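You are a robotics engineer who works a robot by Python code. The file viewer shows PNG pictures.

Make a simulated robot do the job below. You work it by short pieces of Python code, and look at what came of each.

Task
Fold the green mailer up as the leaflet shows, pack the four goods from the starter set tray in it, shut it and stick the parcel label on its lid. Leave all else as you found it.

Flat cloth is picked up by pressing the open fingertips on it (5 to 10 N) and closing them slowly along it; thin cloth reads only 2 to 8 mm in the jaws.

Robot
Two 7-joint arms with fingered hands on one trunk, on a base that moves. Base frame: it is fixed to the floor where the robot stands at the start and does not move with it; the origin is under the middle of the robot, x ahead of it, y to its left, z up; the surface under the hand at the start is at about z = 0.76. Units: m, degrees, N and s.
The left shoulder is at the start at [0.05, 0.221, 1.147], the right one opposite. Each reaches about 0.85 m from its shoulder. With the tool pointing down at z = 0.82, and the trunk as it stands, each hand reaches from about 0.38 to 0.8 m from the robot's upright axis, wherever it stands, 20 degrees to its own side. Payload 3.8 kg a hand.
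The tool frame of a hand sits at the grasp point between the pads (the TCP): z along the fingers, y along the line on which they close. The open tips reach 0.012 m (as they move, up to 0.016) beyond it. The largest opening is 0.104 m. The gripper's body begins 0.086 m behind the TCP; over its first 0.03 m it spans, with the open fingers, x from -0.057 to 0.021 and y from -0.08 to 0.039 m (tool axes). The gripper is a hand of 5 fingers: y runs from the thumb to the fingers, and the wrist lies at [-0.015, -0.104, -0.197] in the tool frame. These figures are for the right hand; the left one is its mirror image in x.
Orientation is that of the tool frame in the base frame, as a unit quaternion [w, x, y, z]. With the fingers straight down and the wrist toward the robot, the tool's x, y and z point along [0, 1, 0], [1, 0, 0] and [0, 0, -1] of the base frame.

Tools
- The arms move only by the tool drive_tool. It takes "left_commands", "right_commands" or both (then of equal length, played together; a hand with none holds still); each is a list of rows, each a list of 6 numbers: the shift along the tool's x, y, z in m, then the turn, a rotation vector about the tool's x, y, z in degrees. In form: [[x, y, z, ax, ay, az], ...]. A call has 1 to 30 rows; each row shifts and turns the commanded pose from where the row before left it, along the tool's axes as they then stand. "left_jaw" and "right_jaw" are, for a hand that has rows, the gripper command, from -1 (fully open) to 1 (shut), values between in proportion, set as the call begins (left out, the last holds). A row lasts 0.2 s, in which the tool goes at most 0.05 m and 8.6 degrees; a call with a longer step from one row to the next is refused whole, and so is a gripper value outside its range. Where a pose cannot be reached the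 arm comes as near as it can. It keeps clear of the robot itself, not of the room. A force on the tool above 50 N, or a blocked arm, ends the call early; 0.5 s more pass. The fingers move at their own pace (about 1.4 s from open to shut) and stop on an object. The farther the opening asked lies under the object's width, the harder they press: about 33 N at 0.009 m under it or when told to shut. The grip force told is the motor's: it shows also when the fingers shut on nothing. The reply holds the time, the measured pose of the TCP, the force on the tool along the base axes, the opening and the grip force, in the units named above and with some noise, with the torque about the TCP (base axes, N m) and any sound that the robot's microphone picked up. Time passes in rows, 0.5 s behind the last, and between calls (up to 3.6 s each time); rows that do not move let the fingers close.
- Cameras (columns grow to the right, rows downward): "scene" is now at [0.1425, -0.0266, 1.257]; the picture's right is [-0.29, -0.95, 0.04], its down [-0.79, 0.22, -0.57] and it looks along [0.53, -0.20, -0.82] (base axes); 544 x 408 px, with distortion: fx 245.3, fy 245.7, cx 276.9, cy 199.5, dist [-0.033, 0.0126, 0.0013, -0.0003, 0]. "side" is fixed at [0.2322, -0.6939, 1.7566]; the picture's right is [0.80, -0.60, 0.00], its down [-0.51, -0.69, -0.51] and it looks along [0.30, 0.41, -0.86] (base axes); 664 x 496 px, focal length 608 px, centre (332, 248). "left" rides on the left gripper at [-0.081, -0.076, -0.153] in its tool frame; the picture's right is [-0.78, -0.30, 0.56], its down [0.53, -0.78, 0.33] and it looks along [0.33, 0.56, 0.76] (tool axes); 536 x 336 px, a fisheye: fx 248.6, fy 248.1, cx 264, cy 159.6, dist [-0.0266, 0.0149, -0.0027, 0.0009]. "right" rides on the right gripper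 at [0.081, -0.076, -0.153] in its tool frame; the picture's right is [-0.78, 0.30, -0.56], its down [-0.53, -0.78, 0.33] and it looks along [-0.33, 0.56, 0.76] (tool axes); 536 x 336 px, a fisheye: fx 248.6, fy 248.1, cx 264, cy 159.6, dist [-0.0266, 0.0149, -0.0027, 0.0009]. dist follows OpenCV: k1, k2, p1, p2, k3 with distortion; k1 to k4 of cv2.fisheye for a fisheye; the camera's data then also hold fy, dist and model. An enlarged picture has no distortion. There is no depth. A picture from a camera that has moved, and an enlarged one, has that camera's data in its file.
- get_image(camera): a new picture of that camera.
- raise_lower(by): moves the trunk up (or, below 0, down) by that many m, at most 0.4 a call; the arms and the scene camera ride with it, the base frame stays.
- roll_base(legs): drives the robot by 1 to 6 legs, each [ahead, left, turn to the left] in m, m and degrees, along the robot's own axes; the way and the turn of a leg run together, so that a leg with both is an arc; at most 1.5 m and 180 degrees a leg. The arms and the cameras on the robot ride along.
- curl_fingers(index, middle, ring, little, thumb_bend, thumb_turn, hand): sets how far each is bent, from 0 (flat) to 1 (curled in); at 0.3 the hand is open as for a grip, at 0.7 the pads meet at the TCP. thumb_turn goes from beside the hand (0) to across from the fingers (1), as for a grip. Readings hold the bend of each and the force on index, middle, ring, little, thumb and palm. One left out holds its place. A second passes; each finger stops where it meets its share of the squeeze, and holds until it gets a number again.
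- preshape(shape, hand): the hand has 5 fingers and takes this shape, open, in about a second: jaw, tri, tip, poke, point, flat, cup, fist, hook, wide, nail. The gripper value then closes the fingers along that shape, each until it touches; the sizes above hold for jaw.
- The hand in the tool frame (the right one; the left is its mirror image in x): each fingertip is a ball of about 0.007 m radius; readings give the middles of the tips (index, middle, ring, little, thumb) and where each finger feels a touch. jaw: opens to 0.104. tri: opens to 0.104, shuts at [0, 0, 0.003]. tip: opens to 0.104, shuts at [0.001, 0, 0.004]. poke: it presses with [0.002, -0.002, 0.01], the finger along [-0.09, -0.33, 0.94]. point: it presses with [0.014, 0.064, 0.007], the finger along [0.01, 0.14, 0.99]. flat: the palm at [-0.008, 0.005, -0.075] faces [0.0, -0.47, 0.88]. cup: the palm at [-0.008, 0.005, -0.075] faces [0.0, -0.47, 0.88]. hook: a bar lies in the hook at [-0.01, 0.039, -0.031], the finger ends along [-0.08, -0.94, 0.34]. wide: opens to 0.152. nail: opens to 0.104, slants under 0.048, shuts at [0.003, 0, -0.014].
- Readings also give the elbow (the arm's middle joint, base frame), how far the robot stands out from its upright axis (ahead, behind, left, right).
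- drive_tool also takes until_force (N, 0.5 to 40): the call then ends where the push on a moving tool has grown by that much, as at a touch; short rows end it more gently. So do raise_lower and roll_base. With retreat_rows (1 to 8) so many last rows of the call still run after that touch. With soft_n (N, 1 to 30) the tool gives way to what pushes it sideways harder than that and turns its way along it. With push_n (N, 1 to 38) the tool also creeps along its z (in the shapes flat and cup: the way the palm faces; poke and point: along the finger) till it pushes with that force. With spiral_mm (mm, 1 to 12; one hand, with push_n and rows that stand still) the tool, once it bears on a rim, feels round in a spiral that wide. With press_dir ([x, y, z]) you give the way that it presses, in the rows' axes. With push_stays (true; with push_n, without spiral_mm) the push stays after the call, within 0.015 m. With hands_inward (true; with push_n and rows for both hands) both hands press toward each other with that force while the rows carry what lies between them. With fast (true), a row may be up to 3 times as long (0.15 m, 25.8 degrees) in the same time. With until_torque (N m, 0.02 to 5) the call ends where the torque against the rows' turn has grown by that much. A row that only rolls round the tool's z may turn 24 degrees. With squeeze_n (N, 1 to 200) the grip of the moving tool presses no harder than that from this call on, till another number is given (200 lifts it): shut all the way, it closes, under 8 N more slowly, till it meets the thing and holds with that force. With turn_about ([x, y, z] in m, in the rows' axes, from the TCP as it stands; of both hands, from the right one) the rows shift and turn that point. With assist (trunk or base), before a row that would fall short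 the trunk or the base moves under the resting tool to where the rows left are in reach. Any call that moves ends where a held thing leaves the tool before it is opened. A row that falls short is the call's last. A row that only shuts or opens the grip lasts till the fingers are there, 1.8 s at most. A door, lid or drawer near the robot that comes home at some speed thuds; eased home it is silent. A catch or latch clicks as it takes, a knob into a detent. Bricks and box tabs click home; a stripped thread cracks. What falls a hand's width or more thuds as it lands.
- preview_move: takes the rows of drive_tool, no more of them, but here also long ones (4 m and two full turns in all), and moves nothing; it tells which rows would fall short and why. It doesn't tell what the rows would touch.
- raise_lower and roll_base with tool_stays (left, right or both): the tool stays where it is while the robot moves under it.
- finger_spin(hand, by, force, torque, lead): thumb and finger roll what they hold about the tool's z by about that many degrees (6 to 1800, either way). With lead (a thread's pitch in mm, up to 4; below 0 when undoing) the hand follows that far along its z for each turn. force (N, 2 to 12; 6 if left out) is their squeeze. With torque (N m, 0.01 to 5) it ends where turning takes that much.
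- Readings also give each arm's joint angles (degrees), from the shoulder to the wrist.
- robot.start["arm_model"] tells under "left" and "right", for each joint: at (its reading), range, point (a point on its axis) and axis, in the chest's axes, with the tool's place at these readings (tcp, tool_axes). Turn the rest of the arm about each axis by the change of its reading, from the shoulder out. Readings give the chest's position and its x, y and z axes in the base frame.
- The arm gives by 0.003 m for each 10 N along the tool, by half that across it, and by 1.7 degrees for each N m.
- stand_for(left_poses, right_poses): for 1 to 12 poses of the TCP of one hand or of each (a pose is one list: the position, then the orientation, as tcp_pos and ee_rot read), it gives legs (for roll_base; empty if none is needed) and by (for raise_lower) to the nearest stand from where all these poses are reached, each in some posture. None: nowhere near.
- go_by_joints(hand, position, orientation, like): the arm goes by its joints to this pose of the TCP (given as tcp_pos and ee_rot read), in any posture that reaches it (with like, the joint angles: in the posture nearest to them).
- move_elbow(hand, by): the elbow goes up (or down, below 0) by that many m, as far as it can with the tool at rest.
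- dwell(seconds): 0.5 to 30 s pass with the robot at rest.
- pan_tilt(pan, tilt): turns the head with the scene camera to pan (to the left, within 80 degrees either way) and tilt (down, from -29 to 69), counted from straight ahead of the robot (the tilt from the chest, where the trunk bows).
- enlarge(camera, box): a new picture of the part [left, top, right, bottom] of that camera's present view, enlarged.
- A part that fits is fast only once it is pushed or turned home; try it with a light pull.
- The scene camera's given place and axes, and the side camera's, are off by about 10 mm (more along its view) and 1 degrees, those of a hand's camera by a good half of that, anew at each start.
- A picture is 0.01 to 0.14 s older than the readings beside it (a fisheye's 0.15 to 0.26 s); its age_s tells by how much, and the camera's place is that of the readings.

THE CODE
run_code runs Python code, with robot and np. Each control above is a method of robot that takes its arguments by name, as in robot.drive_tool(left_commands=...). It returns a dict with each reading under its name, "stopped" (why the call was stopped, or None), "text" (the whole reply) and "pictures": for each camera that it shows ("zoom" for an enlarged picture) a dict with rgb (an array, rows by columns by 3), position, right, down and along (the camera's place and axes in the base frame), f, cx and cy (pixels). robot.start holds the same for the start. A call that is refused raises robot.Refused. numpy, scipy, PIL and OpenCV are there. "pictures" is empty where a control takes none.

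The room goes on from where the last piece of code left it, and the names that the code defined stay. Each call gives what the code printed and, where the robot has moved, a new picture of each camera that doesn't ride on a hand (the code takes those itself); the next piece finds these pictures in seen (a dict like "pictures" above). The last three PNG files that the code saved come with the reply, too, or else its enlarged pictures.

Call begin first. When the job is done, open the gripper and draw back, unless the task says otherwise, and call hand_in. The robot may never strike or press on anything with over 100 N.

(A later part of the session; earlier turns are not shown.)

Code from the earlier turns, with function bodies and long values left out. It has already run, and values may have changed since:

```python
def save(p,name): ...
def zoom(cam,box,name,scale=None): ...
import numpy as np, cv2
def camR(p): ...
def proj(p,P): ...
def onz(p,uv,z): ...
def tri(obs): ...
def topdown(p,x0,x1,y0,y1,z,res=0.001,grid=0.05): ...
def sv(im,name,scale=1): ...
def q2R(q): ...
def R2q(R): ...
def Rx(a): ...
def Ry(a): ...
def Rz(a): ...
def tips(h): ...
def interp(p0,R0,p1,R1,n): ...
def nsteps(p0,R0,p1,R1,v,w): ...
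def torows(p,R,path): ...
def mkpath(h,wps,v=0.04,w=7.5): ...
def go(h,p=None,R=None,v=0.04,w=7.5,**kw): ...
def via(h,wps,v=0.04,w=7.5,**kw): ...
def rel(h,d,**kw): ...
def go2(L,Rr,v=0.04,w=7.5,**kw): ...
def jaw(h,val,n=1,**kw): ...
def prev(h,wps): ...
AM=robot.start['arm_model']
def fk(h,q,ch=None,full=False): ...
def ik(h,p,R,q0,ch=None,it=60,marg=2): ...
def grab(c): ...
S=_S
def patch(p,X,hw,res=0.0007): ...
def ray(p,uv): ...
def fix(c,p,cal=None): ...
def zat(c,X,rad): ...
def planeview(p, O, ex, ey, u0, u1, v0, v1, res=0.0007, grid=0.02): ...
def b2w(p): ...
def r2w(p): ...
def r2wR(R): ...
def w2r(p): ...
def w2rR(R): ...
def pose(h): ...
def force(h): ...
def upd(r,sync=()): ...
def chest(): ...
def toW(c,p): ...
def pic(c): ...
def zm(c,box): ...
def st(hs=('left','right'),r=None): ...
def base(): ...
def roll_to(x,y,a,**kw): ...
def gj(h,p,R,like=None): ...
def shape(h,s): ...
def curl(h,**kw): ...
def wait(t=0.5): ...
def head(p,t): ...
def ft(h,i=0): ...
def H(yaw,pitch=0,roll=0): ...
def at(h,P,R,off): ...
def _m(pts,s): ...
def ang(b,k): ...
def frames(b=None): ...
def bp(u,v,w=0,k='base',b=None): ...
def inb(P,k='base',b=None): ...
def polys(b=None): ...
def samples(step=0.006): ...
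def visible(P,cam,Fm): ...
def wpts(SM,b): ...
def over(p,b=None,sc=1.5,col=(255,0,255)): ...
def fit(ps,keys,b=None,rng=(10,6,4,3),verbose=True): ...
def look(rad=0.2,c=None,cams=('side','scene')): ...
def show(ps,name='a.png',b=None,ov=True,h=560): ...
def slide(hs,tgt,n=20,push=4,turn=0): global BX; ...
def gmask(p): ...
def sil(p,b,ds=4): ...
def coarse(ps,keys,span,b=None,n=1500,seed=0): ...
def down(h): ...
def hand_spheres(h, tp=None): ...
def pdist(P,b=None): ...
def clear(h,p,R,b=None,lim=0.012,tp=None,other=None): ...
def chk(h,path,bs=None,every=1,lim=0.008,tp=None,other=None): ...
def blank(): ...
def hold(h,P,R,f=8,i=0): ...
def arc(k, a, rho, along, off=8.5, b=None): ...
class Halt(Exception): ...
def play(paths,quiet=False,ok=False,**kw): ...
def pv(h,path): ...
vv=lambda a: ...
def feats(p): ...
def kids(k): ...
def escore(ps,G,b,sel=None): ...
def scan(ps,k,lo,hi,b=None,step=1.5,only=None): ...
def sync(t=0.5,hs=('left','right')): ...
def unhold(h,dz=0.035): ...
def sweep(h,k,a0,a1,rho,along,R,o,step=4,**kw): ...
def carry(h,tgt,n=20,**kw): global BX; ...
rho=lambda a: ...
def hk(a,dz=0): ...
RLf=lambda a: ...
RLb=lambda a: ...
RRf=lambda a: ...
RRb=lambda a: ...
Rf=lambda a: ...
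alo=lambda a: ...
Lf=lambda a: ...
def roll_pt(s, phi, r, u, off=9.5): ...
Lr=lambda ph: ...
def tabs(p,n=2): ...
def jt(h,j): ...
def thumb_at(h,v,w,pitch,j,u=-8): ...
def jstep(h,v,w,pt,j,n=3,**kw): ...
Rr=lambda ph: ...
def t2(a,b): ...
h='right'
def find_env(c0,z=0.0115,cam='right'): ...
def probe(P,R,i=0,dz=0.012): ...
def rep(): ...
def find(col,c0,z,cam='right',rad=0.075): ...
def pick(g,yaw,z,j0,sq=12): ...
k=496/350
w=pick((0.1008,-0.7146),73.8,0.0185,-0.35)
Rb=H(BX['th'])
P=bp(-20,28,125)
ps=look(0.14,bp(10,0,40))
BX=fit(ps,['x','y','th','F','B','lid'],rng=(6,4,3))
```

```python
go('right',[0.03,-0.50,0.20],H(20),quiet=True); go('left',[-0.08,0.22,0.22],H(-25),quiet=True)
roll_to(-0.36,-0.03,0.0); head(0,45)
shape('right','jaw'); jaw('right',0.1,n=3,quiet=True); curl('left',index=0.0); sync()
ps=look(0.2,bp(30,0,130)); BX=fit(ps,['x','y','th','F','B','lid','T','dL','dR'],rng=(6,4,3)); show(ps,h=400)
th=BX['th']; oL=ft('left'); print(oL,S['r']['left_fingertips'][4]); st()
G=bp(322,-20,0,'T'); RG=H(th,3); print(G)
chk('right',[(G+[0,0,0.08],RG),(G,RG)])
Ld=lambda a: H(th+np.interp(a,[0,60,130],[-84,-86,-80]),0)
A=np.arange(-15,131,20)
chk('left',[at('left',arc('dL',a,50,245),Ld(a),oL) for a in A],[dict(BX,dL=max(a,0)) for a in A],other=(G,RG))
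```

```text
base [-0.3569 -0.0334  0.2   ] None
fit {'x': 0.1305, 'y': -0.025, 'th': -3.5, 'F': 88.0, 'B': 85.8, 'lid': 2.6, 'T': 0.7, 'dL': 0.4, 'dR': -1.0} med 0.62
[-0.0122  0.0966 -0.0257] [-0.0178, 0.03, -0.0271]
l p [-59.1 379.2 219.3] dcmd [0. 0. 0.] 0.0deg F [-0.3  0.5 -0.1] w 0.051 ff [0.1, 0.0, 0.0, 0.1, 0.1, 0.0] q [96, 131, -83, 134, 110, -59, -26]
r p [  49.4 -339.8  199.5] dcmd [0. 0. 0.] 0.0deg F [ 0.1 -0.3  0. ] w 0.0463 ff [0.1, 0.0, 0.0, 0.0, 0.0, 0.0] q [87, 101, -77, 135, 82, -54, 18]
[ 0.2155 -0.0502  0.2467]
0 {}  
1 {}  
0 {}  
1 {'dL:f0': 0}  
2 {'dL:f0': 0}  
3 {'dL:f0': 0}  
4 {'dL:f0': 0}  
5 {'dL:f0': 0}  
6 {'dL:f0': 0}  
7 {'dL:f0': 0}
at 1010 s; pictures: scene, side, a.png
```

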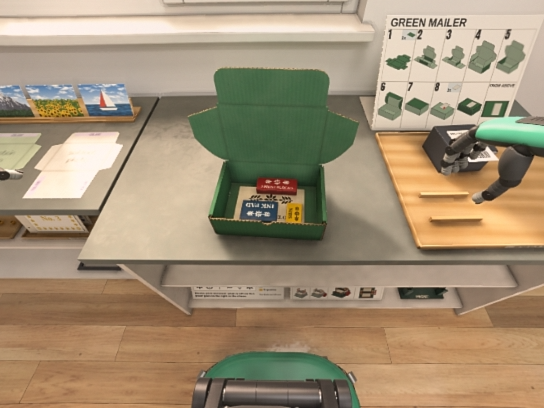

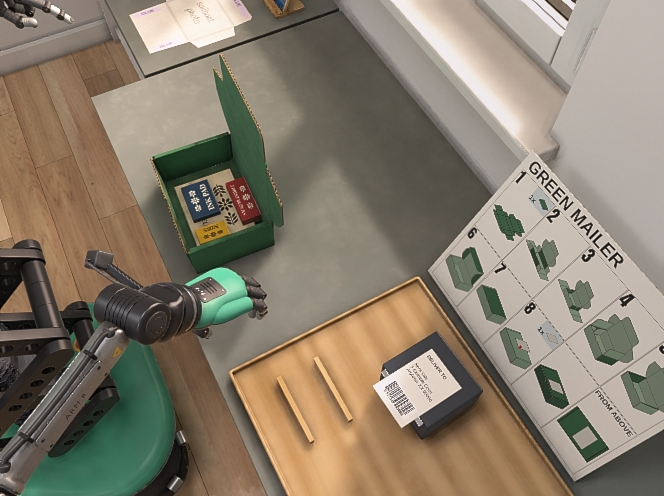

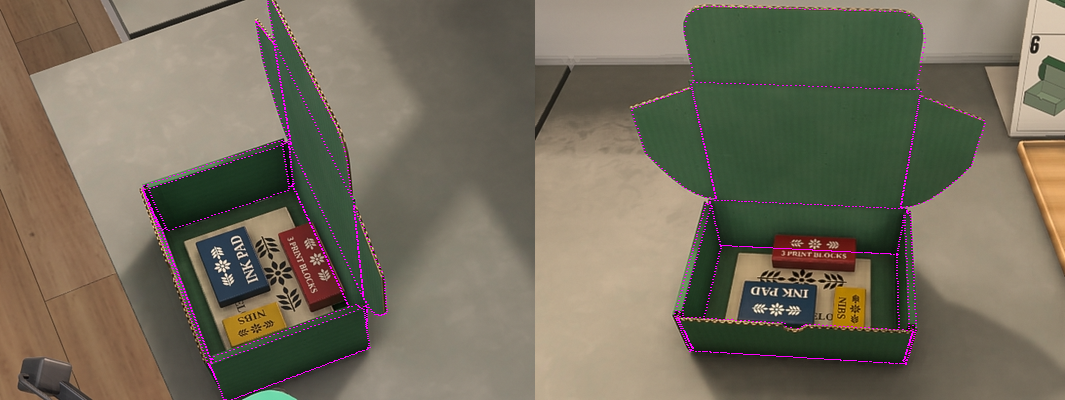

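```python
import inspect
print({k:round(v,3) for k,v in BX.items()})
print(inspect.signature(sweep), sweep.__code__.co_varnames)
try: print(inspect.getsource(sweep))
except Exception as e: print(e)
st()
ps=look(0.24,bp(20,0,110)); show(ps,'a.png',ov=False,h=700); show(ps,'b.png',ov=True,h=700)
sv(pic('scene'),'c.png',2)
```

```text
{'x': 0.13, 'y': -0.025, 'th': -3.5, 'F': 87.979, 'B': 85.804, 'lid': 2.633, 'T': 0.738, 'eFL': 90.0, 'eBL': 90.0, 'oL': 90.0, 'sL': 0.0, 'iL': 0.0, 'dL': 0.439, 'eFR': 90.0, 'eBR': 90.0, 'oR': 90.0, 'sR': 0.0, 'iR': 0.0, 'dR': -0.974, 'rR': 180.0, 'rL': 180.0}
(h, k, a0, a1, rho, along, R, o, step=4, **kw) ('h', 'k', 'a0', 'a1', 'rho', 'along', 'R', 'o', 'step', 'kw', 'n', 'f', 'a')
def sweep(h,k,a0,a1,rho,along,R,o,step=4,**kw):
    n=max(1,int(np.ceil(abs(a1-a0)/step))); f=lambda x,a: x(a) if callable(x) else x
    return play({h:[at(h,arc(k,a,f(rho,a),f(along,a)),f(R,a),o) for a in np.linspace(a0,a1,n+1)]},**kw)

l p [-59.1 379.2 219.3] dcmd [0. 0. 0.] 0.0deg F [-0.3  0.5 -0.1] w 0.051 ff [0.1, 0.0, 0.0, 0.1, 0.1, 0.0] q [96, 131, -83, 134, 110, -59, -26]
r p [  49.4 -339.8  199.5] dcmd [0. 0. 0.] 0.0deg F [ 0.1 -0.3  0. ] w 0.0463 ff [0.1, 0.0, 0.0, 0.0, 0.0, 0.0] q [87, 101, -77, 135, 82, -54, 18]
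at 1010 s; pictures: a.png, b.png, c.png
```

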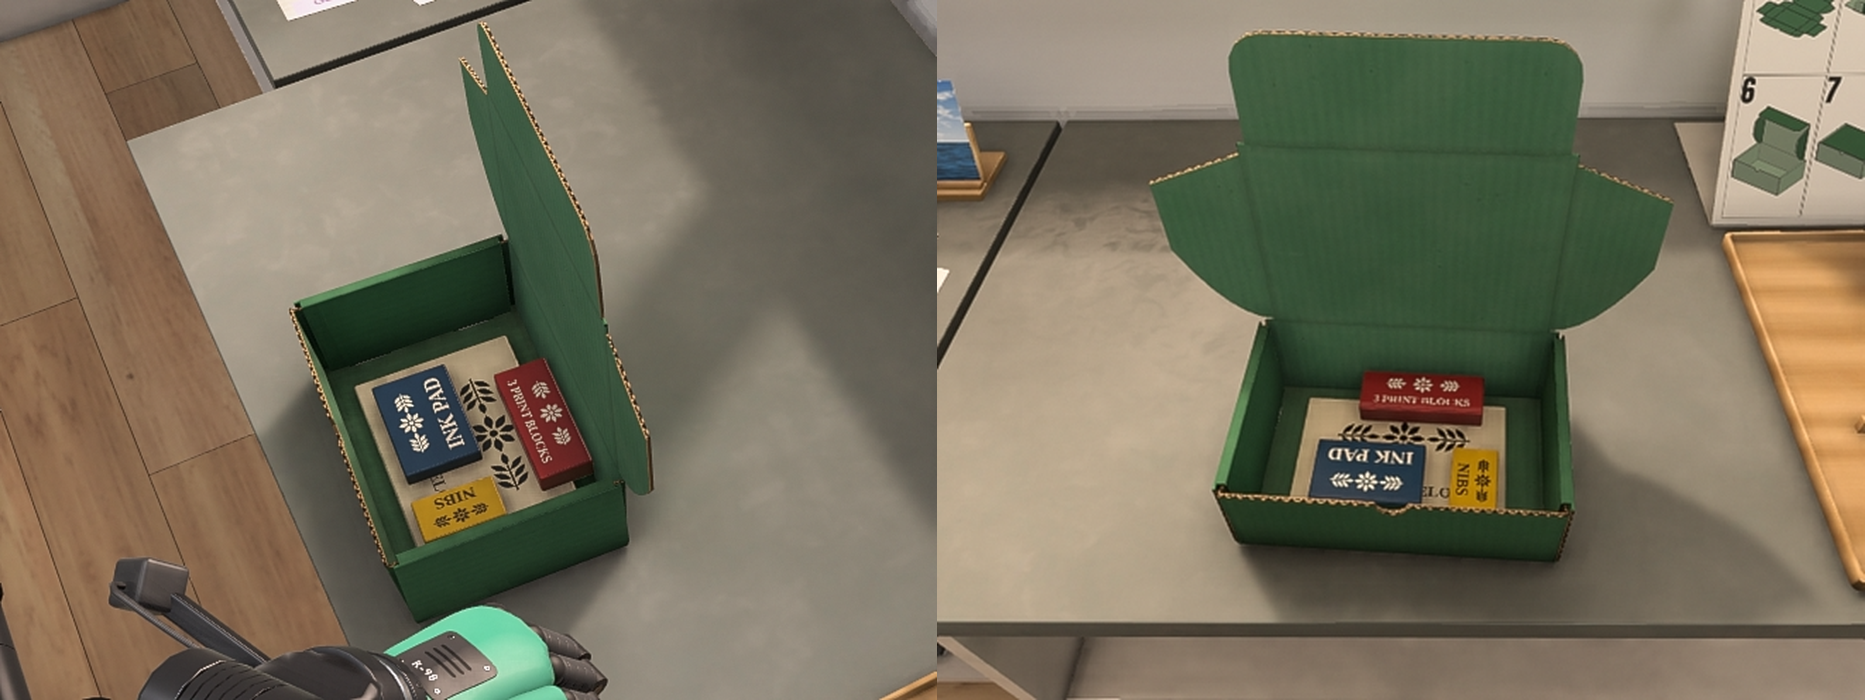

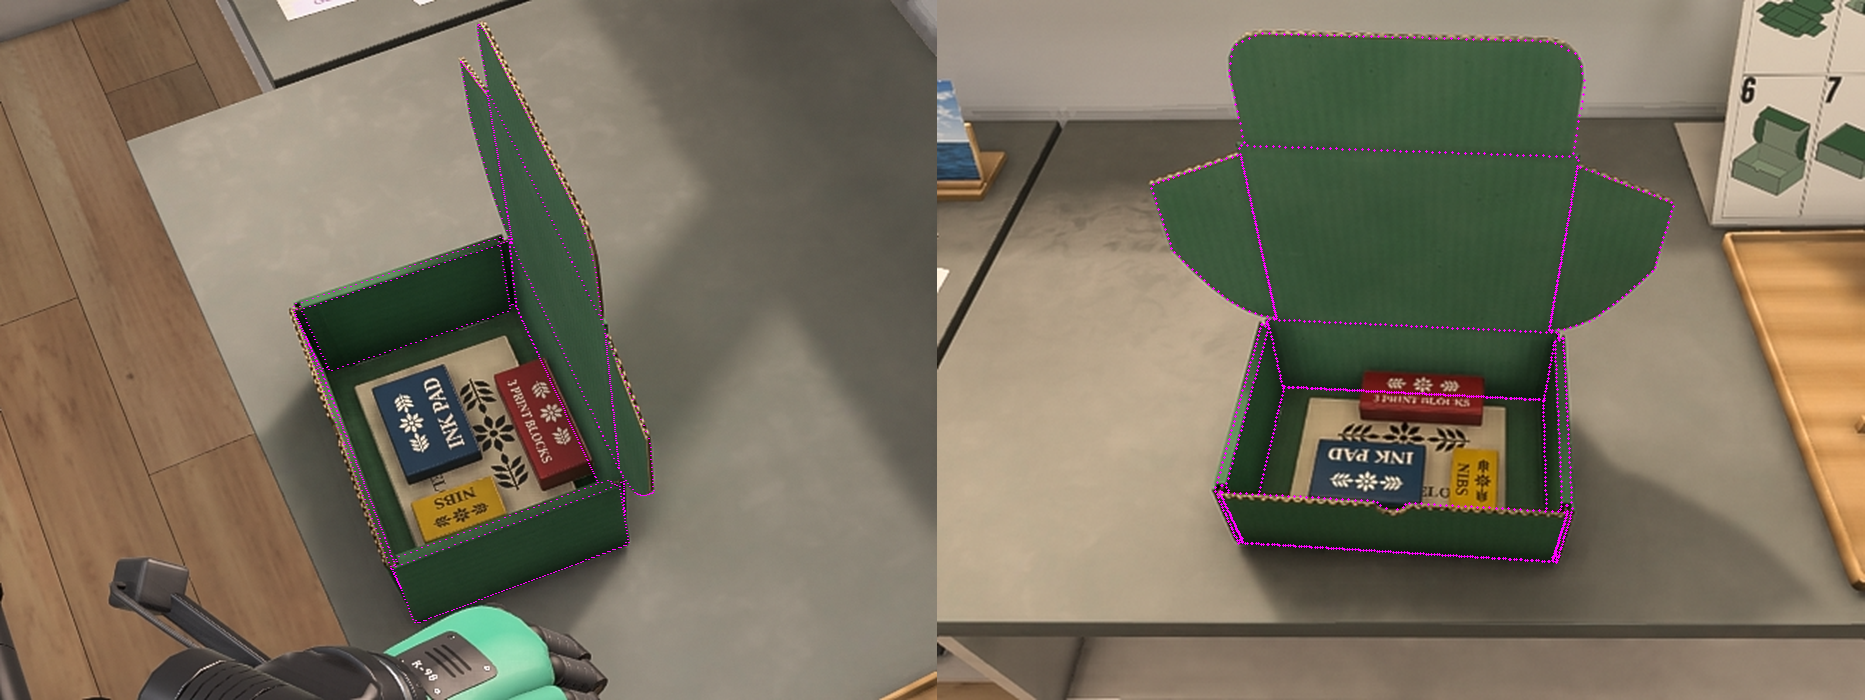

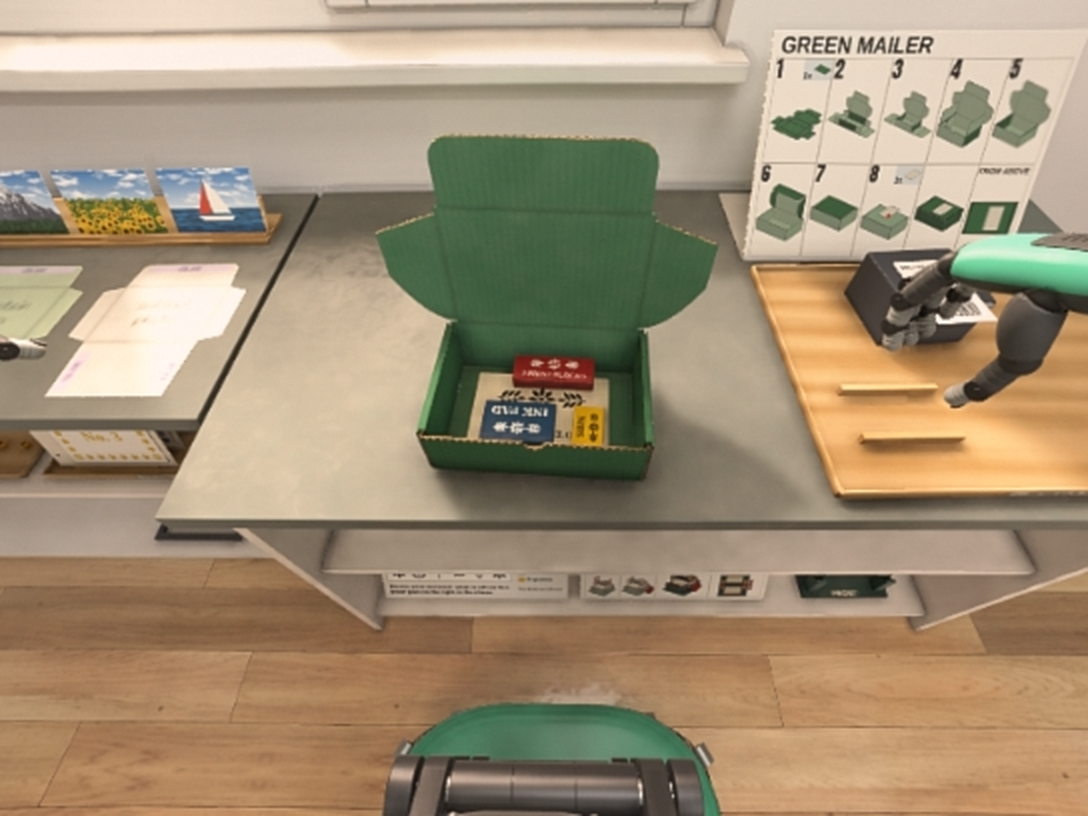

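```python
z=zm('scene',[370,75,520,130]); sv(z,'a.png',2)
th=BX['th']
G=bp(322,-20,0,'T'); RG=H(th,3)
print(G)
path=mkpath('right',[((0.10,-0.25,0.33),H(10)),(G+[0,0,0.085],RG),(G,RG)])
chk('right',path,every=3); pv('right',path)
Ld=lambda a:H(th+np.interp(a,[0,60,130],[-84,-86,-80]),0)
p0=at('left',arc('dL',-20,50,245),Ld(-20),oL); print(p0[0])
A=np.arange(-20,126,8)
pl=mkpath('left',[((0.1,0.36,0.26),H(-55)),(p0[0]+[0.02,0.06,0.03],p0[1]),p0])
n=len(pl); pl+=[at('left',arc('dL',a,50,245),Ld(a),oL) for a in A]
chk('left',pl,[BX]*n+[dict(BX,dL=max(a,0)) for a in A],every=2,other=(G,RG)); 
print(S['r']['left_fingertips'])
```

```text
[ 0.2155 -0.0502  0.2467]
0 {}  
3 {}  
6 {}  
9 {}  
12 {}  
13 {}  
right ['every row is in reach']
[0.2572 0.2162 0.1434]
0 {}  
2 {}  
4 {}  
6 {}  
8 {}  
10 {} IK!0.004 
12 {}  
14 {}  
16 {'dL:f0': -1}  
18 {'dL:f0': 0}  
20 {'dL:f0': 0}  
22 {'dL:f0': 0}  
24 {'dL:f0': 0}  
26 {'dL:f0': 0}  
28 {'dL:f0': 0}  
30 {'dL:f0': 0}  
31 {'dL:f0': 0}  
[[-0.0122, 0.0966, -0.0257], [0.011, -0.0073, -0.0576], [0.0242, -0.0098, -0.0631], [0.0373, -0.0092, -0.067], [-0.0178, 0.03, -0.0271]]
at 1010 s; pictures: scene, side, a.png
```

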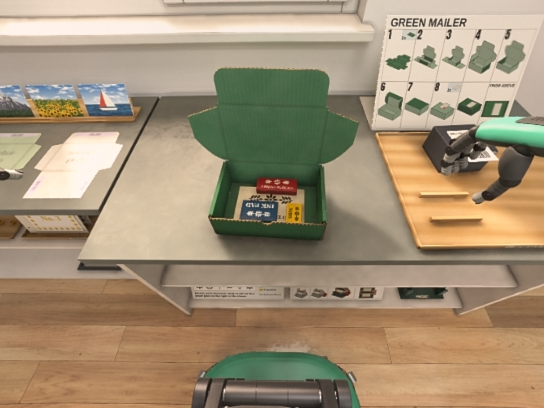

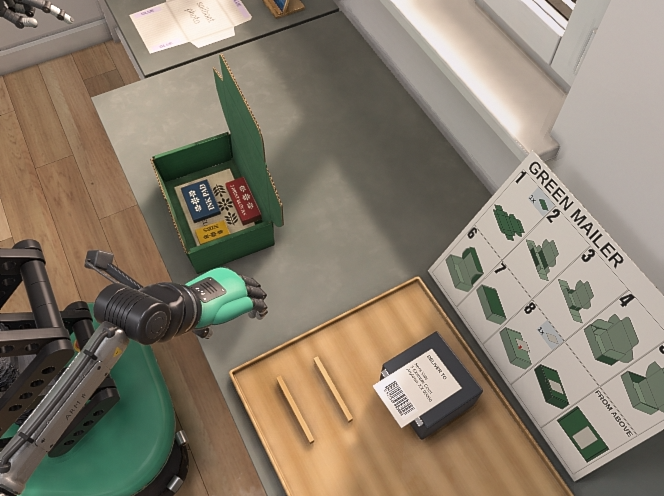

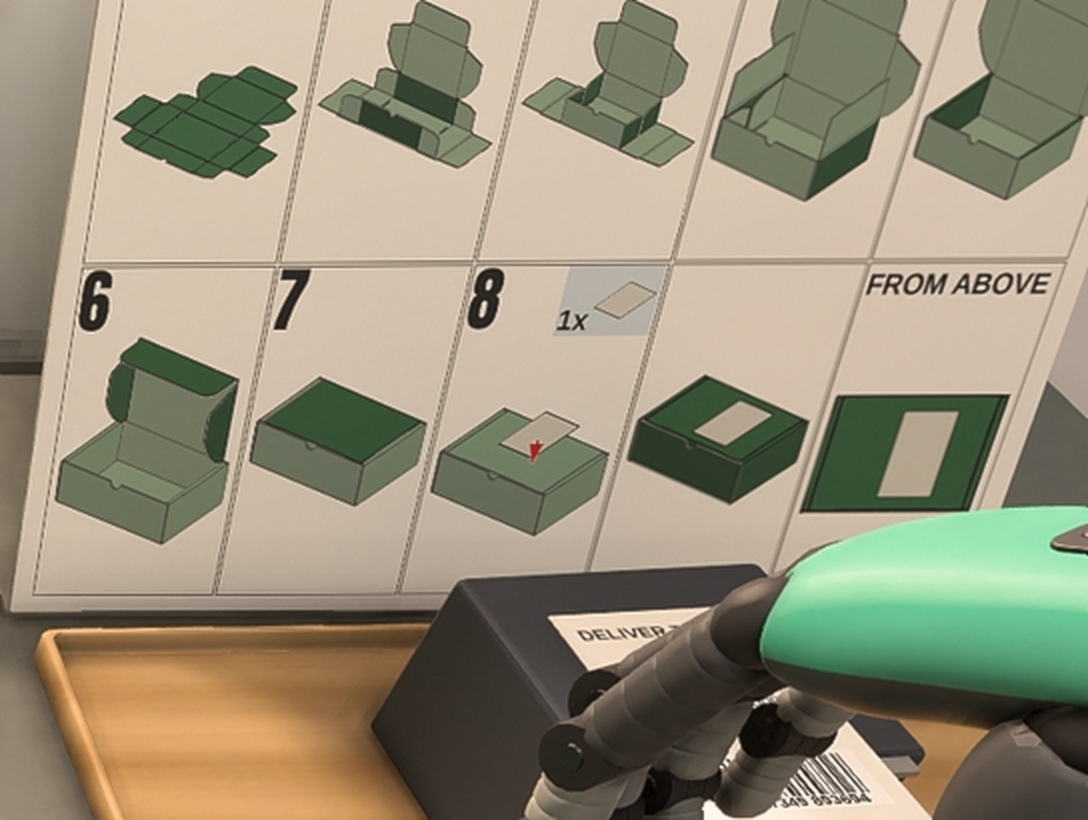

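```python
h='right'
sync(0.5,('left','right'))
via('right',[((0.10,-0.25,0.33),H(10)),(G+[0,0,0.085],RG)])
print(inb(tips('right'),'T'))
ps=look(0.24,bp(40,0,200)); show(ps,'a.png',ov=True,h=600)
```

```text
r p [217.1 -49.8 330.2] dcmd [ 1.5  0.4 -1.5] 0.5deg F [-0.5  0.1  0.5] w 0.0463 ff [0.0, 0.0, 0.1, 0.0, 0.0, 0.1] q [107, 21, -77, 85, 66, -93, 64]
[[399.3 -12.6 -30.2]
 [401.  -30.6 -30.3]
 [404.3 -46.5 -31.6]
 [417.1 -61.6 -34.6]
 [403.6 -19.8  30.4]]
at 1014 s; pictures: scene, side, a.png
```

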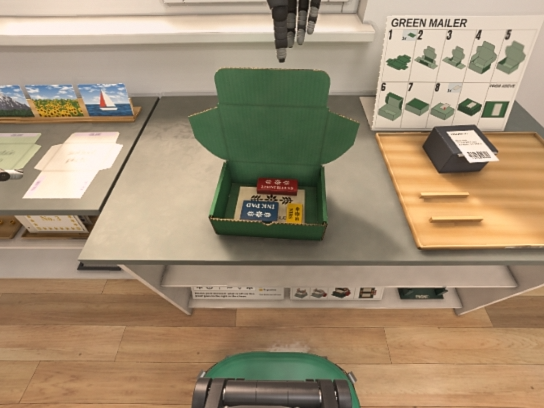

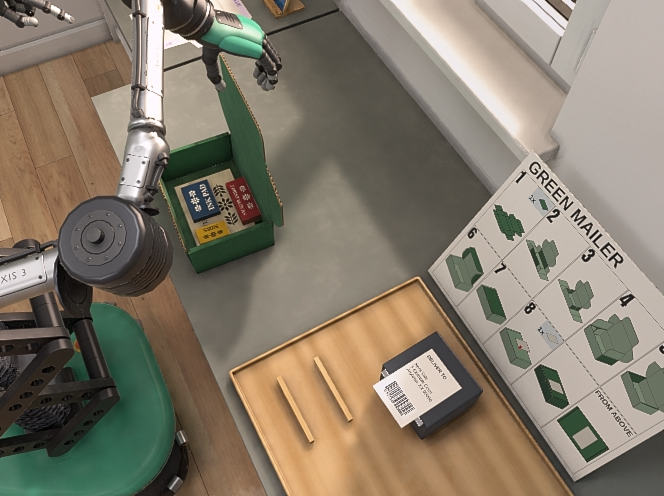

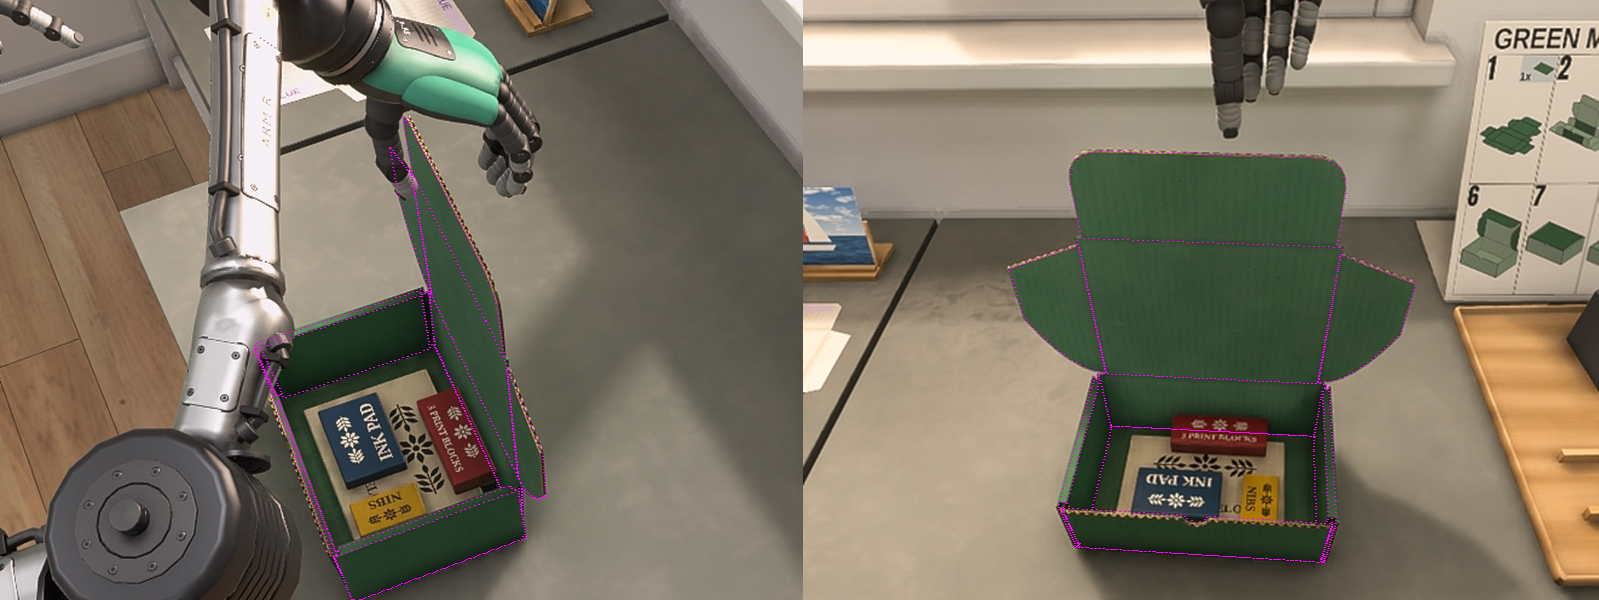

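```python
print(AM['right']['range'],AM['left']['range'])
for vv in (30,55,75):
    G=bp(322,vv,0,'T'); print('v',vv)
    path=mkpath('right',[(G+[0,0,0.085],RG),(G,RG)]); pv('right',path)
    print(clear('right',G,RG,lim=0.02))
    print([ (a,clear('left',*at('left',arc('dL',a,50,245),Ld(a),oL),dict(BX,dL=a),0.03,other=(G,RG))) for a in (0,60,128)])
```

```text
[[-66.0, 170.0], [-23.0, 147.0], [-147.0, 147.0], [2.0, 144.0], [-164.0, 164.0], [-115.0, 115.0], [-172.0, 172.0]] [[-66.0, 170.0], [-23.0, 147.0], [-147.0, 147.0], [2.0, 144.0], [-164.0, 164.0], [-115.0, 115.0], [-172.0, 172.0]]
v 30
right ['every row is in reach']
{'T:palm': 20, 'T:thumb': 17, 'T:f3': 19}
[(0, {'dL:f0': -2}), (60, {'dL:f0': 1}), (128, {'dL:f0': 1})]
v 55
right ['every row is in reach']
{'T:palm': 20, 'T:thumb': 17, 'T:f3': 19}
[(0, {'dL:f0': -2}), (60, {'dL:f0': 1}), (128, {'dL:f0': 1})]
v 75
right ['every row is in reach']
{'T:palm': 20, 'T:thumb': 17, 'T:f3': 19}
[(0, {'dL:f0': -2}), (60, {'dL:f0': 1}), (128, {'dL:f0': 1})]
at 1014 s; pictures: scene, side
```

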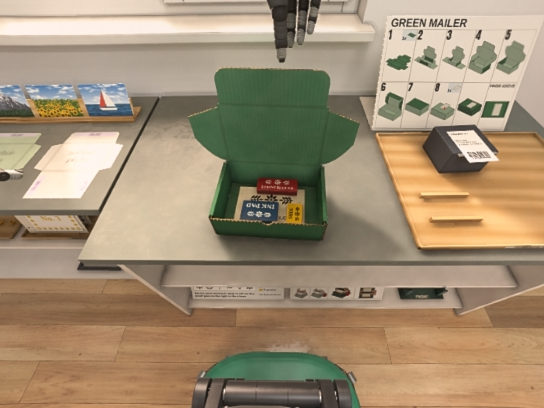

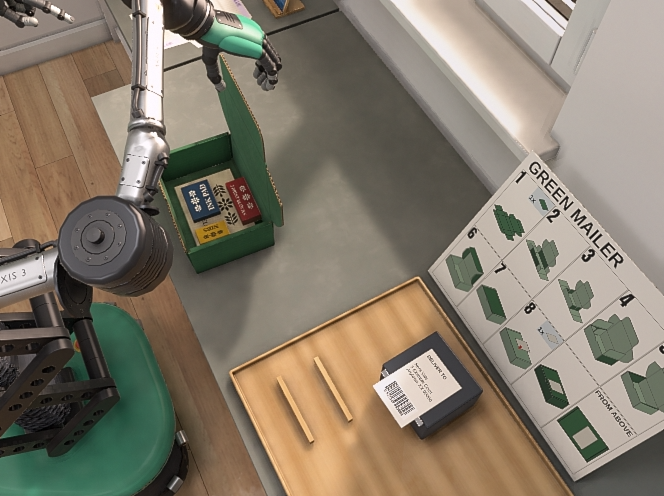

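```python
G=bp(322,70,0,'T')
via('right',[(G+[0,0,0.085],RG)],quiet=True)
go('right',G,RG,v=0.02)
print(inb(tips('right'),'T'))
jaw('right',0.7,4,quiet=True)
jaw('right',1,5,squeeze_n=20)
print(inb(tips('right'),'T'))
ps=look(0.24,bp(20,0,130)); b=fit(ps,['x','y','th','lid','T']); show(ps,'a.png',b,h=600)
```

```text
r p [221.7  38.5 246.6] dcmd [ 0.6 -1.1 -0.1] 0.2deg F [-0.1  1.  -0.2] w 0.0463 ff [0.0, 0.0, 0.1, 0.0, 0.0, 0.1] q [101, 7, -83, 76, 59, -87, 71]
[[315.9  76.  -30.7]
 [317.5  57.9 -30.8]
 [320.6  42.  -32.2]
 [333.4  26.8 -35.1]
 [319.9  68.6  30. ]]
r p [221.6  38.6 246.4] dcmd [ 0.5 -1.  -0.3] 0.3deg F [-0.1  0.1  0.2] w 0.0002 ff [8.8, 5.4, 3.0, 0.6, 17.6, 0.0] q [101, 7, -83, 76, 59, -87, 71]
[[318.7  73.7  -5.7]
 [317.9  58.1  -5.1]
 [321.5  42.6  -4.5]
 [333.1  26.6  -3.8]
 [319.3  69.4   7.7]]
fit {'x': 0.1294, 'y': -0.0217, 'th': -5.6, 'lid': 3.5, 'T': 1.2} med 0.66
at 1020 s; pictures: scene, side, a.png
```

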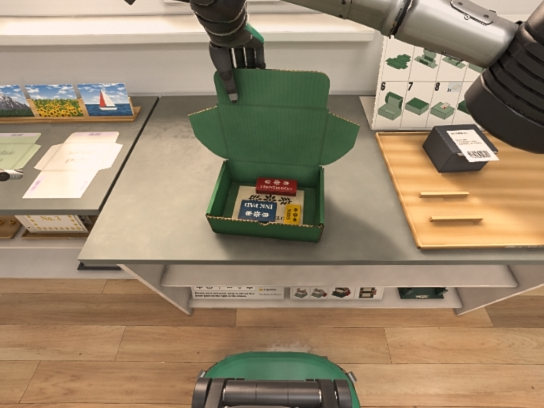

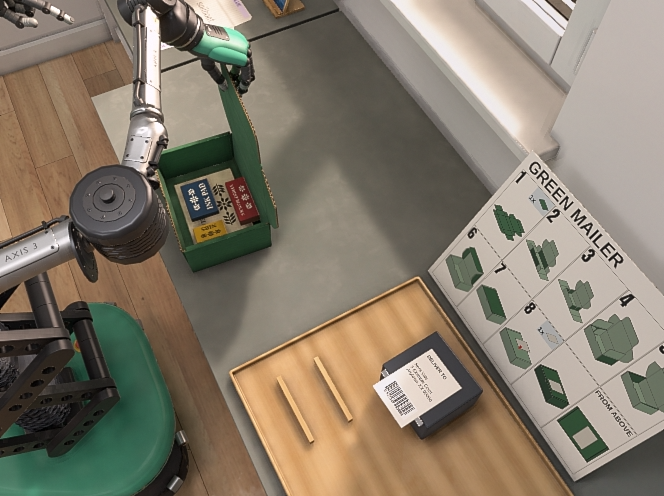

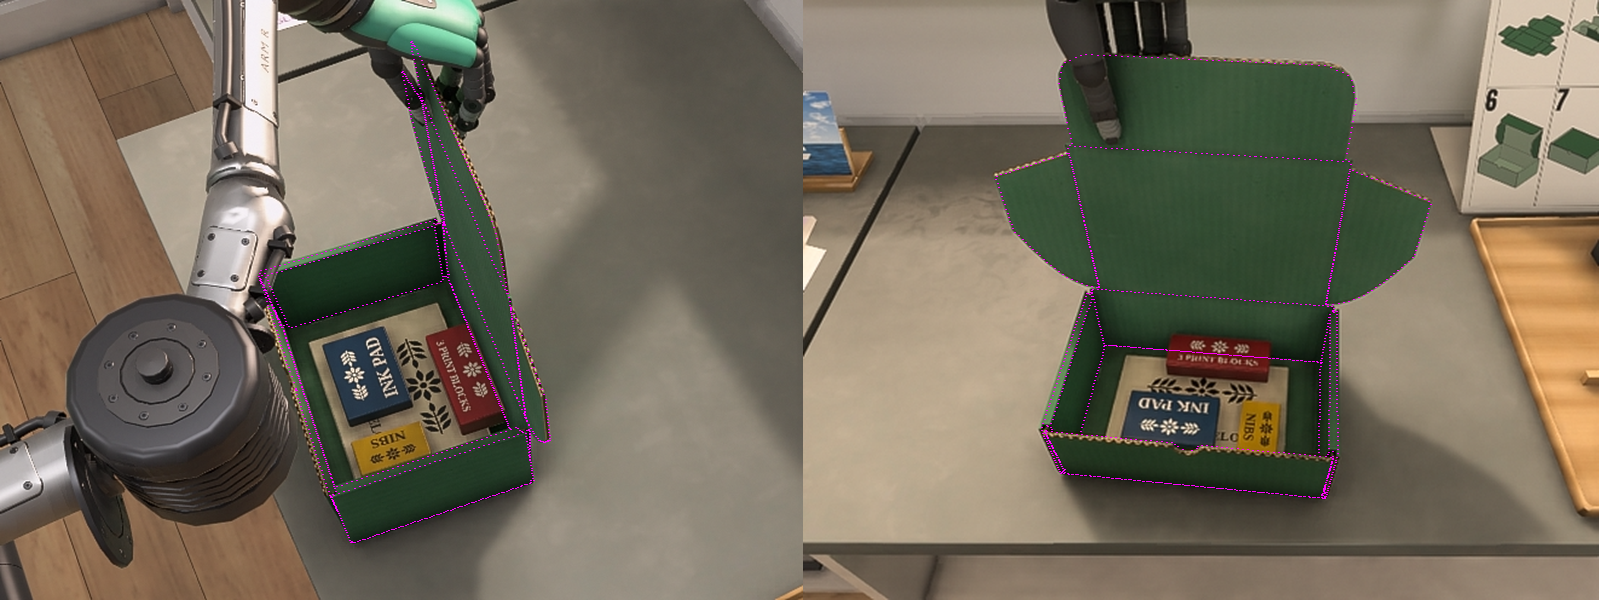

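```python
BX.update(b); th=BX['th']; h='left'
p0=at('left',arc('dL',-20,50,245),Ld(-20),oL)
pl=mkpath('left',[((0.1,0.36,0.26),H(-55)),(p0[0]+[0.02,0.05,0.04],p0[1]),p0])
pv('left',pl+[at('left',arc('dL',a,50,245),Ld(a),oL) for a in np.arange(-10,126,15)])
play({'left':pl}); print(inb(tips('left')[0],'dL'))
ps=look(0.24,bp(20,60,130)); show(ps,'a.png',h=600)
```

```text
left ['left hand would fall short: row 11 (row 11: the arm is stretched; short by 0.011 m and 2.0 degrees; another posture of the arm reaches the last pose; with assist the robot looks for a place from which the rows are in reach)']
l p [274.6 267.2 186. ] dcmd [11.1 52.5 42.2] 1.4deg F [ 0.4  0.5 -1. ] w 0.0511 ff [0.0, 0.1, 0.1, 0.1, 0.0, 0.0] q [98, 20, -77, 6, 114, -98, -100]
  !! ['left hand out of reach, approached as far as the arm can: row 11 (row 11: the arm is stretched; short by 0.01 m and 1.0 degrees)']
Traceback (most recent call last):
  File "code116", line 5, in <module>
    play({'left':pl}); print(inb(tips('left')[0],'dL'))
    ~~~~^^^^^^^^^^^^^
Halt: stopped
at 1023 s; pictures: scene, side
```

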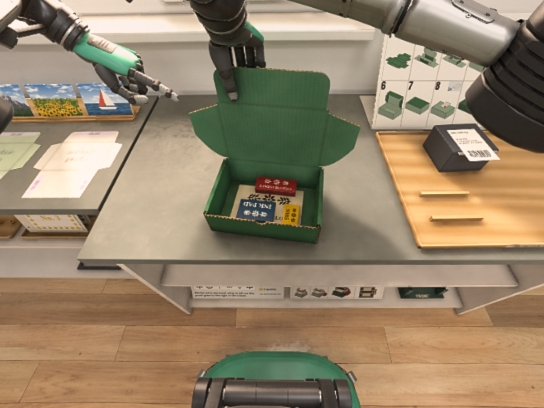

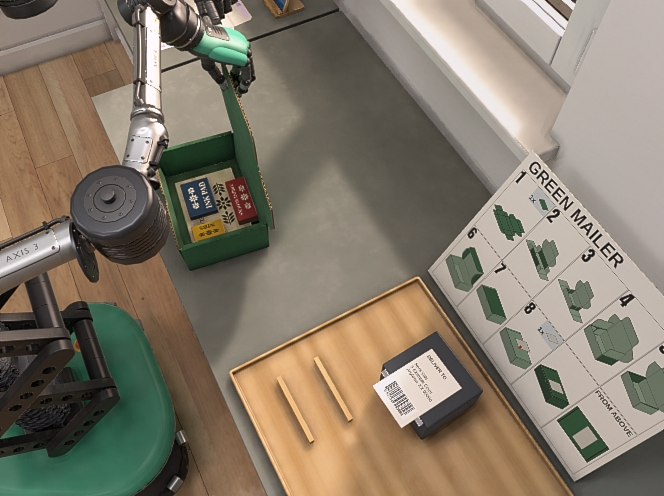

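```python
sync(0.5,('left',))
ps=look(0.24,bp(20,30,130)); b=fit(ps,['x','y','th','lid','T'],rng=(14,10,6,4,3)); show(ps,'a.png',b,h=600)
BX.update(b); th=BX['th']; st()
for ro in (0,15,-15):
    Ld=lambda a:H(th+np.interp(a,[0,60,130],[-84,-86,-80]),0,ro*np.interp(a,[0,60],[1,0]))
    pl=mkpath('left',[at('left',arc('dL',-15,50,245),Ld(-15),oL)]); n=len(pl)
    A=np.arange(-10,126,15); pl+=[at('left',arc('dL',a,50,245),Ld(a),oL) for a in A]
    print('roll',ro, 'wrist',pl[n-1][0]+pl[n-1][1]@[0.015,-0.104,-0.197]); pv('left',pl); chk('left',pl,[BX]*n+[dict(BX,dL=max(a,0)) for a in A],every=2)
```

```text
fit {'x': 0.1291, 'y': -0.0188, 'th': -7.6, 'lid': 3.7, 'T': 2.1} med 0.70
l p [274.7 267.3 186.2] dcmd [0. 0. 0.] 0.0deg F [-0.3  0.1  0.5] w 0.0511 ff [0.0, 0.0, 0.0, 0.0, 0.1, 0.0] q [98, 20, -76, 6, 112, -98, -100]
r p [221.8  38.7 246.4] dcmd [ 0.7 -0.9 -0.3] 0.2deg F [0.6 0.4 0.3] w 0.0002 ff [9.5, 6.4, 1.0, 0.0, 16.8, 0.1] q [101, 7, -82, 77, 59, -88, 71]
roll 0 wrist [0.2851 0.319  0.3409]
left ['left hand would fall short: row 1, 2, 4, 5, 6, 7, 8, 9, 10, 11, 12 (row 1: joint 4 at its end (1 is at the shoulder); short by 0.022 m and 1.0 degrees; another posture of the arm reaches the last pose; with assist the robot looks for a place from which the rows are in reach)']
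0 {} IK!0.004 [96, 17, -76, 4, 113, -98, -101]
2 {'dL:f0': 7} IK!0.010 [94, 15, -76, 4, 113, -97, -102]
4 {'dL:f0': 0} IK!0.024 [93, 16, -76, 4, 114, -100, -103]
6 {'dL:f0': 1} IK!0.040 [93, 15, -77, 4, 115, -104, -103]
8 {'dL:f0': 1} IK!0.058 [93, 14, -78, 4, 116, -105, -100]
10 {'dL:f0': 1} IK!0.070 [92, 11, -80, 4, 118, -104, -96]
11 {'dL:f0': 1} IK!0.073 [92, 10, -81, 4, 119, -103, -94]
roll 15 wrist [0.2399 0.3203 0.3421]
left ['left hand would fall short: row 1, 2, 3, 5, 9, 10, 11, 12, 13 (row 1: joint 4 at its end (1 is at the shoulder); short by 0.019 m and 5.0 degrees; another posture of the arm reaches the last pose; with assist the robot looks for a place from which the rows are in reach)']
0 {} IK!0.012 [97, 18, -76, 4, 113, -96, -104]
2 {'dL:f0': 7} IK!0.037 [94, 16, -75, 4, 115, -92, -111]
4 {'dL:f0': -3} IK!0.044 [94, 17, -76, 4, 116, -95, -111]
6 {'dL:f0': 1} IK!0.044 [93, 16, -78, 4, 116, -100, -107]
8 {'dL:f0': 1} IK!0.048 [93, 15, -80, 4, 117, -105, -102]
10 {'dL:f0': 1} IK!0.065 [92, 13, -81, 4, 119, -105, -98]
12 {'dL:f0': 1} IK!0.073 [92, 10, -83, 4, 121, -103, -94]
roll -15 wrist [0.3285 0.3178 0.328 ]
left ['left hand would fall short: row 1, 2, 3 (row 1: the arm is stretched; short by 0.018 m and 4.0 degrees; another posture of the arm reaches the last pose; with assist the robot looks for a place from which the rows are in reach)']
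0 {} IK!0.008 [96, 18, -75, 6, 111, -100, -97]
2 {} IK!0.026 [93, 14, -72, 4, 107, -104, -93]
4 {'dL:f0': -1} IK!0.010 [93, 14, -67, 4, 102, -104, -95]
6 {'dL:f0': 0} IK!0.020 [93, 15, -67, 4, 103, -104, -100]
8 {'dL:f0': 1} IK!0.048 [92, 15, -66, 4, 104, -105, -102]
10 {'dL:f0': 1} IK!0.065 [92, 13, -67, 4, 105, -105, -98]
12 {'dL:f0': 1} IK!0.073 [92, 10, -68, 4, 107, -104, -94]
at 1023 s; pictures: scene, side, a.png
```

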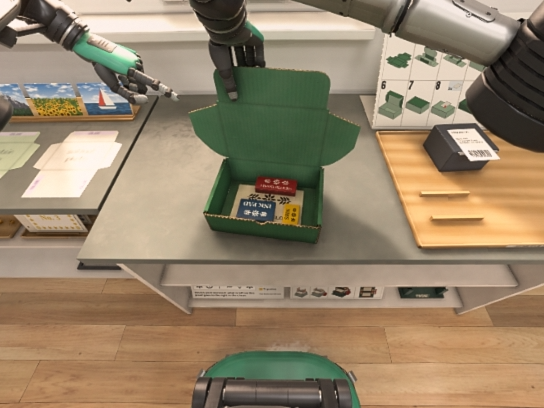

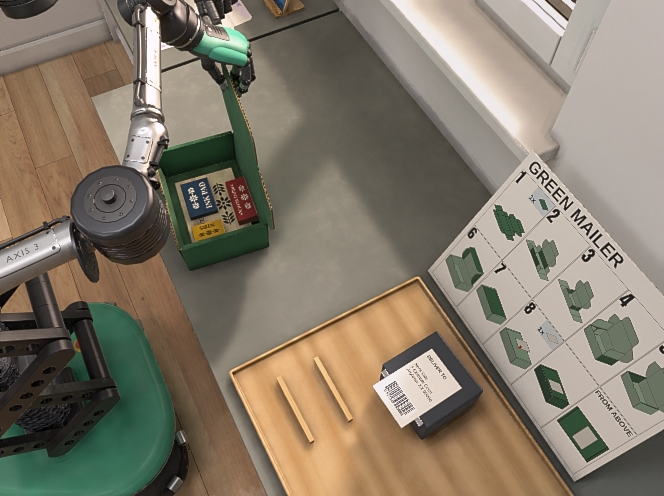

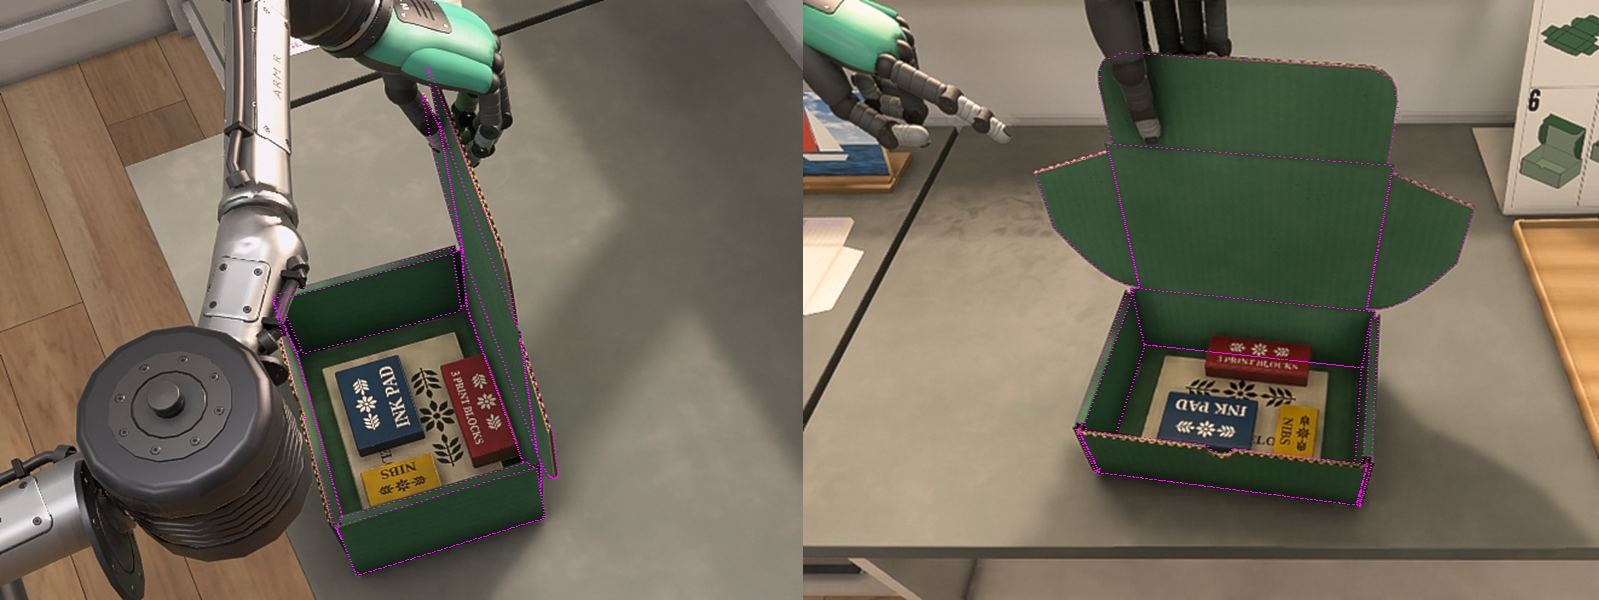

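```python
go('left',(0.20,0.30,0.21),H(-75,0,10))
for ro in (10,20):
    Ld=lambda a:H(th+np.interp(a,[0,60,130],[-82,-84,-78]),0,ro*np.interp(a,[0,70],[1,0.3]))
    pl=mkpath('left',[at('left',arc('dL',-15,50,245)+[0,0.04,0.0],Ld(-15),oL),at('left',arc('dL',-15,50,245),Ld(-15),oL)]); n=len(pl)
    A=np.arange(-10,126,15); pl+=[at('left',arc('dL',a,50,245),Ld(a),oL) for a in A]
    print('roll',ro); pv('left',pl); chk('left',pl,[BX]*n+[dict(BX,dL=max(a,0)) for a in A],every=2)
```

```text
l p [272.4 268.9 187.4] dcmd [ 72.4 -31.1 -22.6] 16.7deg F [ 0.2  0.8 -0.1] w 0.0511 ff [0.0, 0.1, 0.0, 0.0, 0.1, 0.0] q [98, 20, -76, 5, 112, -99, -100]
  !! ['left hand out of reach, approached as far as the arm can: row 1 (row 1: joint 4 at its end (1 is at the shoulder); short by 0.028 m and 5.0 degrees)']
Traceback (most recent call last):
  File "code118", line 1, in <module>
    go('left',(0.20,0.30,0.21),H(-75,0,10))
    ~~^^^^^^^^^^^^^^^^^^^^^^^^^^^^^^^^^^^^^
Halt: stopped
at 1024 s; pictures: scene, side
```

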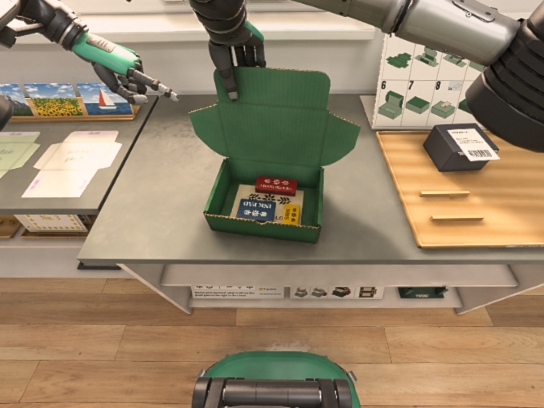

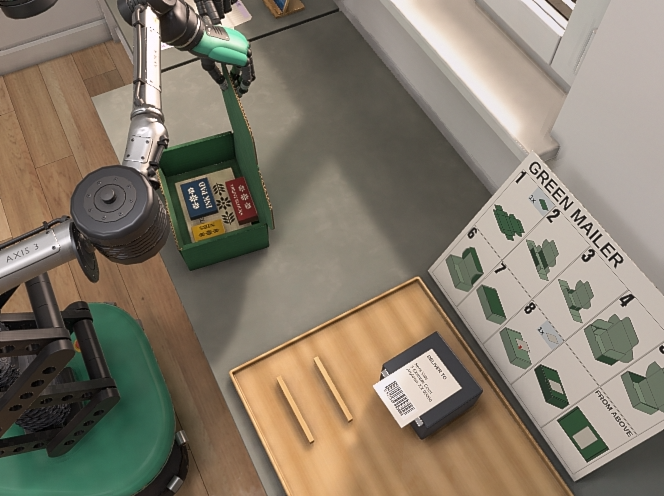

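```python
q0=np.array(S['r']['left_joint angles'],float)
Pt,Rt=np.array([0.20,0.32,0.24]),H(-75,0,10)
for seed in ([85,25,-70,60,100,-95,-90],[75,25,-50,60,80,-95,-90]):
    q1,e=ik('left',Pt,Rt,seed); print(np.round(q1),e)
    for t in np.linspace(0,1,6):
        p,R=fk('left',q0+(q1-q0)*t); print('  ',np.round(p,3),clear('left',p,R,lim=0.03))
```

```text
[ 81.  65. -56.  78. 108. -82. -67.] 2.41600969757116e-05
   [0.272 0.269 0.187] {}
   [0.271 0.281 0.181] {}
   [0.264 0.294 0.185] {}
   [0.25  0.306 0.198] {}
   [0.229 0.316 0.218] {}
   [0.2  0.32 0.24] {}
[ 65.  56. -29.  78.  94. -92. -65.] 1.1277816750877758e-05
   [0.272 0.269 0.187] {}
   [0.261 0.26  0.163] {'dL:f0': 22}
   [0.25  0.262 0.161] {'dL:f0': 20}
   [0.238 0.275 0.175] {}
   [0.222 0.297 0.203] {}
   [0.2  0.32 0.24] {}
at 1024 s; pictures: none, as the robot has not moved
```

```python
gj('left',Pt,Rt,[81,65,-56,78,108,-82,-67]); st('right')
for ro in (10,20):
    Ld=lambda a:H(th+np.interp(a,[0,60,130],[-82,-84,-78]),0,ro*np.interp(a,[0,70],[1,0.3]))
    pl=mkpath('left',[at('left',arc('dL',-15,50,245)+[0,0.04,0.0],Ld(-15),oL),at('left',arc('dL',-15,50,245),Ld(-15),oL)]); n=len(pl)
    A=np.arange(-10,126,15); pl+=[at('left',arc('dL',a,50,245),Ld(a),oL) for a in A]
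    print('roll',ro); pv('left',pl); chk('left',pl,[BX]*n+[dict(BX,dL=max(a,0)) for a in A],every=2)
    q=np.array(S['r']['left_joint angles'],float); m=[]
    for p,R in pl: q,e=ik('left',p,R,q); m.append(int(q[3]))
    print(m)
```

```text
l p [200.9 319.4 239.4] dcmd [ 0.9 -0.6 -0.6] 0.1deg F [-0.6  0.1 -0.4] w 0.0511 ff [0.0, 0.1, 0.0, 0.0, 0.0, 0.0] q [79, 64, -54, 78, 107, -82, -67]
r p [221.7  38.7 246.5] dcmd [ 0.6 -0.9 -0.2] 0.2deg F [ 1.2 -0.5  0.1] w 0.0002 ff [9.2, 6.5, 1.6, 0.1, 17.3, 0.0] q [101, 7, -82, 76, 59, -88, 71]
roll 10
left ['every row is in reach']
0 {}  
2 {}  
4 {'dL:f0': 7}  
6 {'dL:f0': -3}  
8 {'dL:f0': 1}  
10 {'dL:f0': 1}  
12 {'dL:f0': 1}  
14 {'dL:f0': 1}  
[73, 67, 60, 51, 56, 58, 62, 64, 67, 70, 73, 77, 81, 83, 85]
roll 20
left ['every row is in reach']
0 {}  
2 {}  
4 {'dL:f0': 5}  
6 {'dL:f0': -4}  
8 {'dL:f0': 1}  
10 {'dL:f0': 1}  
12 {'dL:f0': 1}  
14 {'dL:f0': 1}  
[75, 72, 69, 64, 68, 70, 72, 73, 74, 75, 76, 80, 84, 86, 87]
at 1026 s; pictures: scene, side
```

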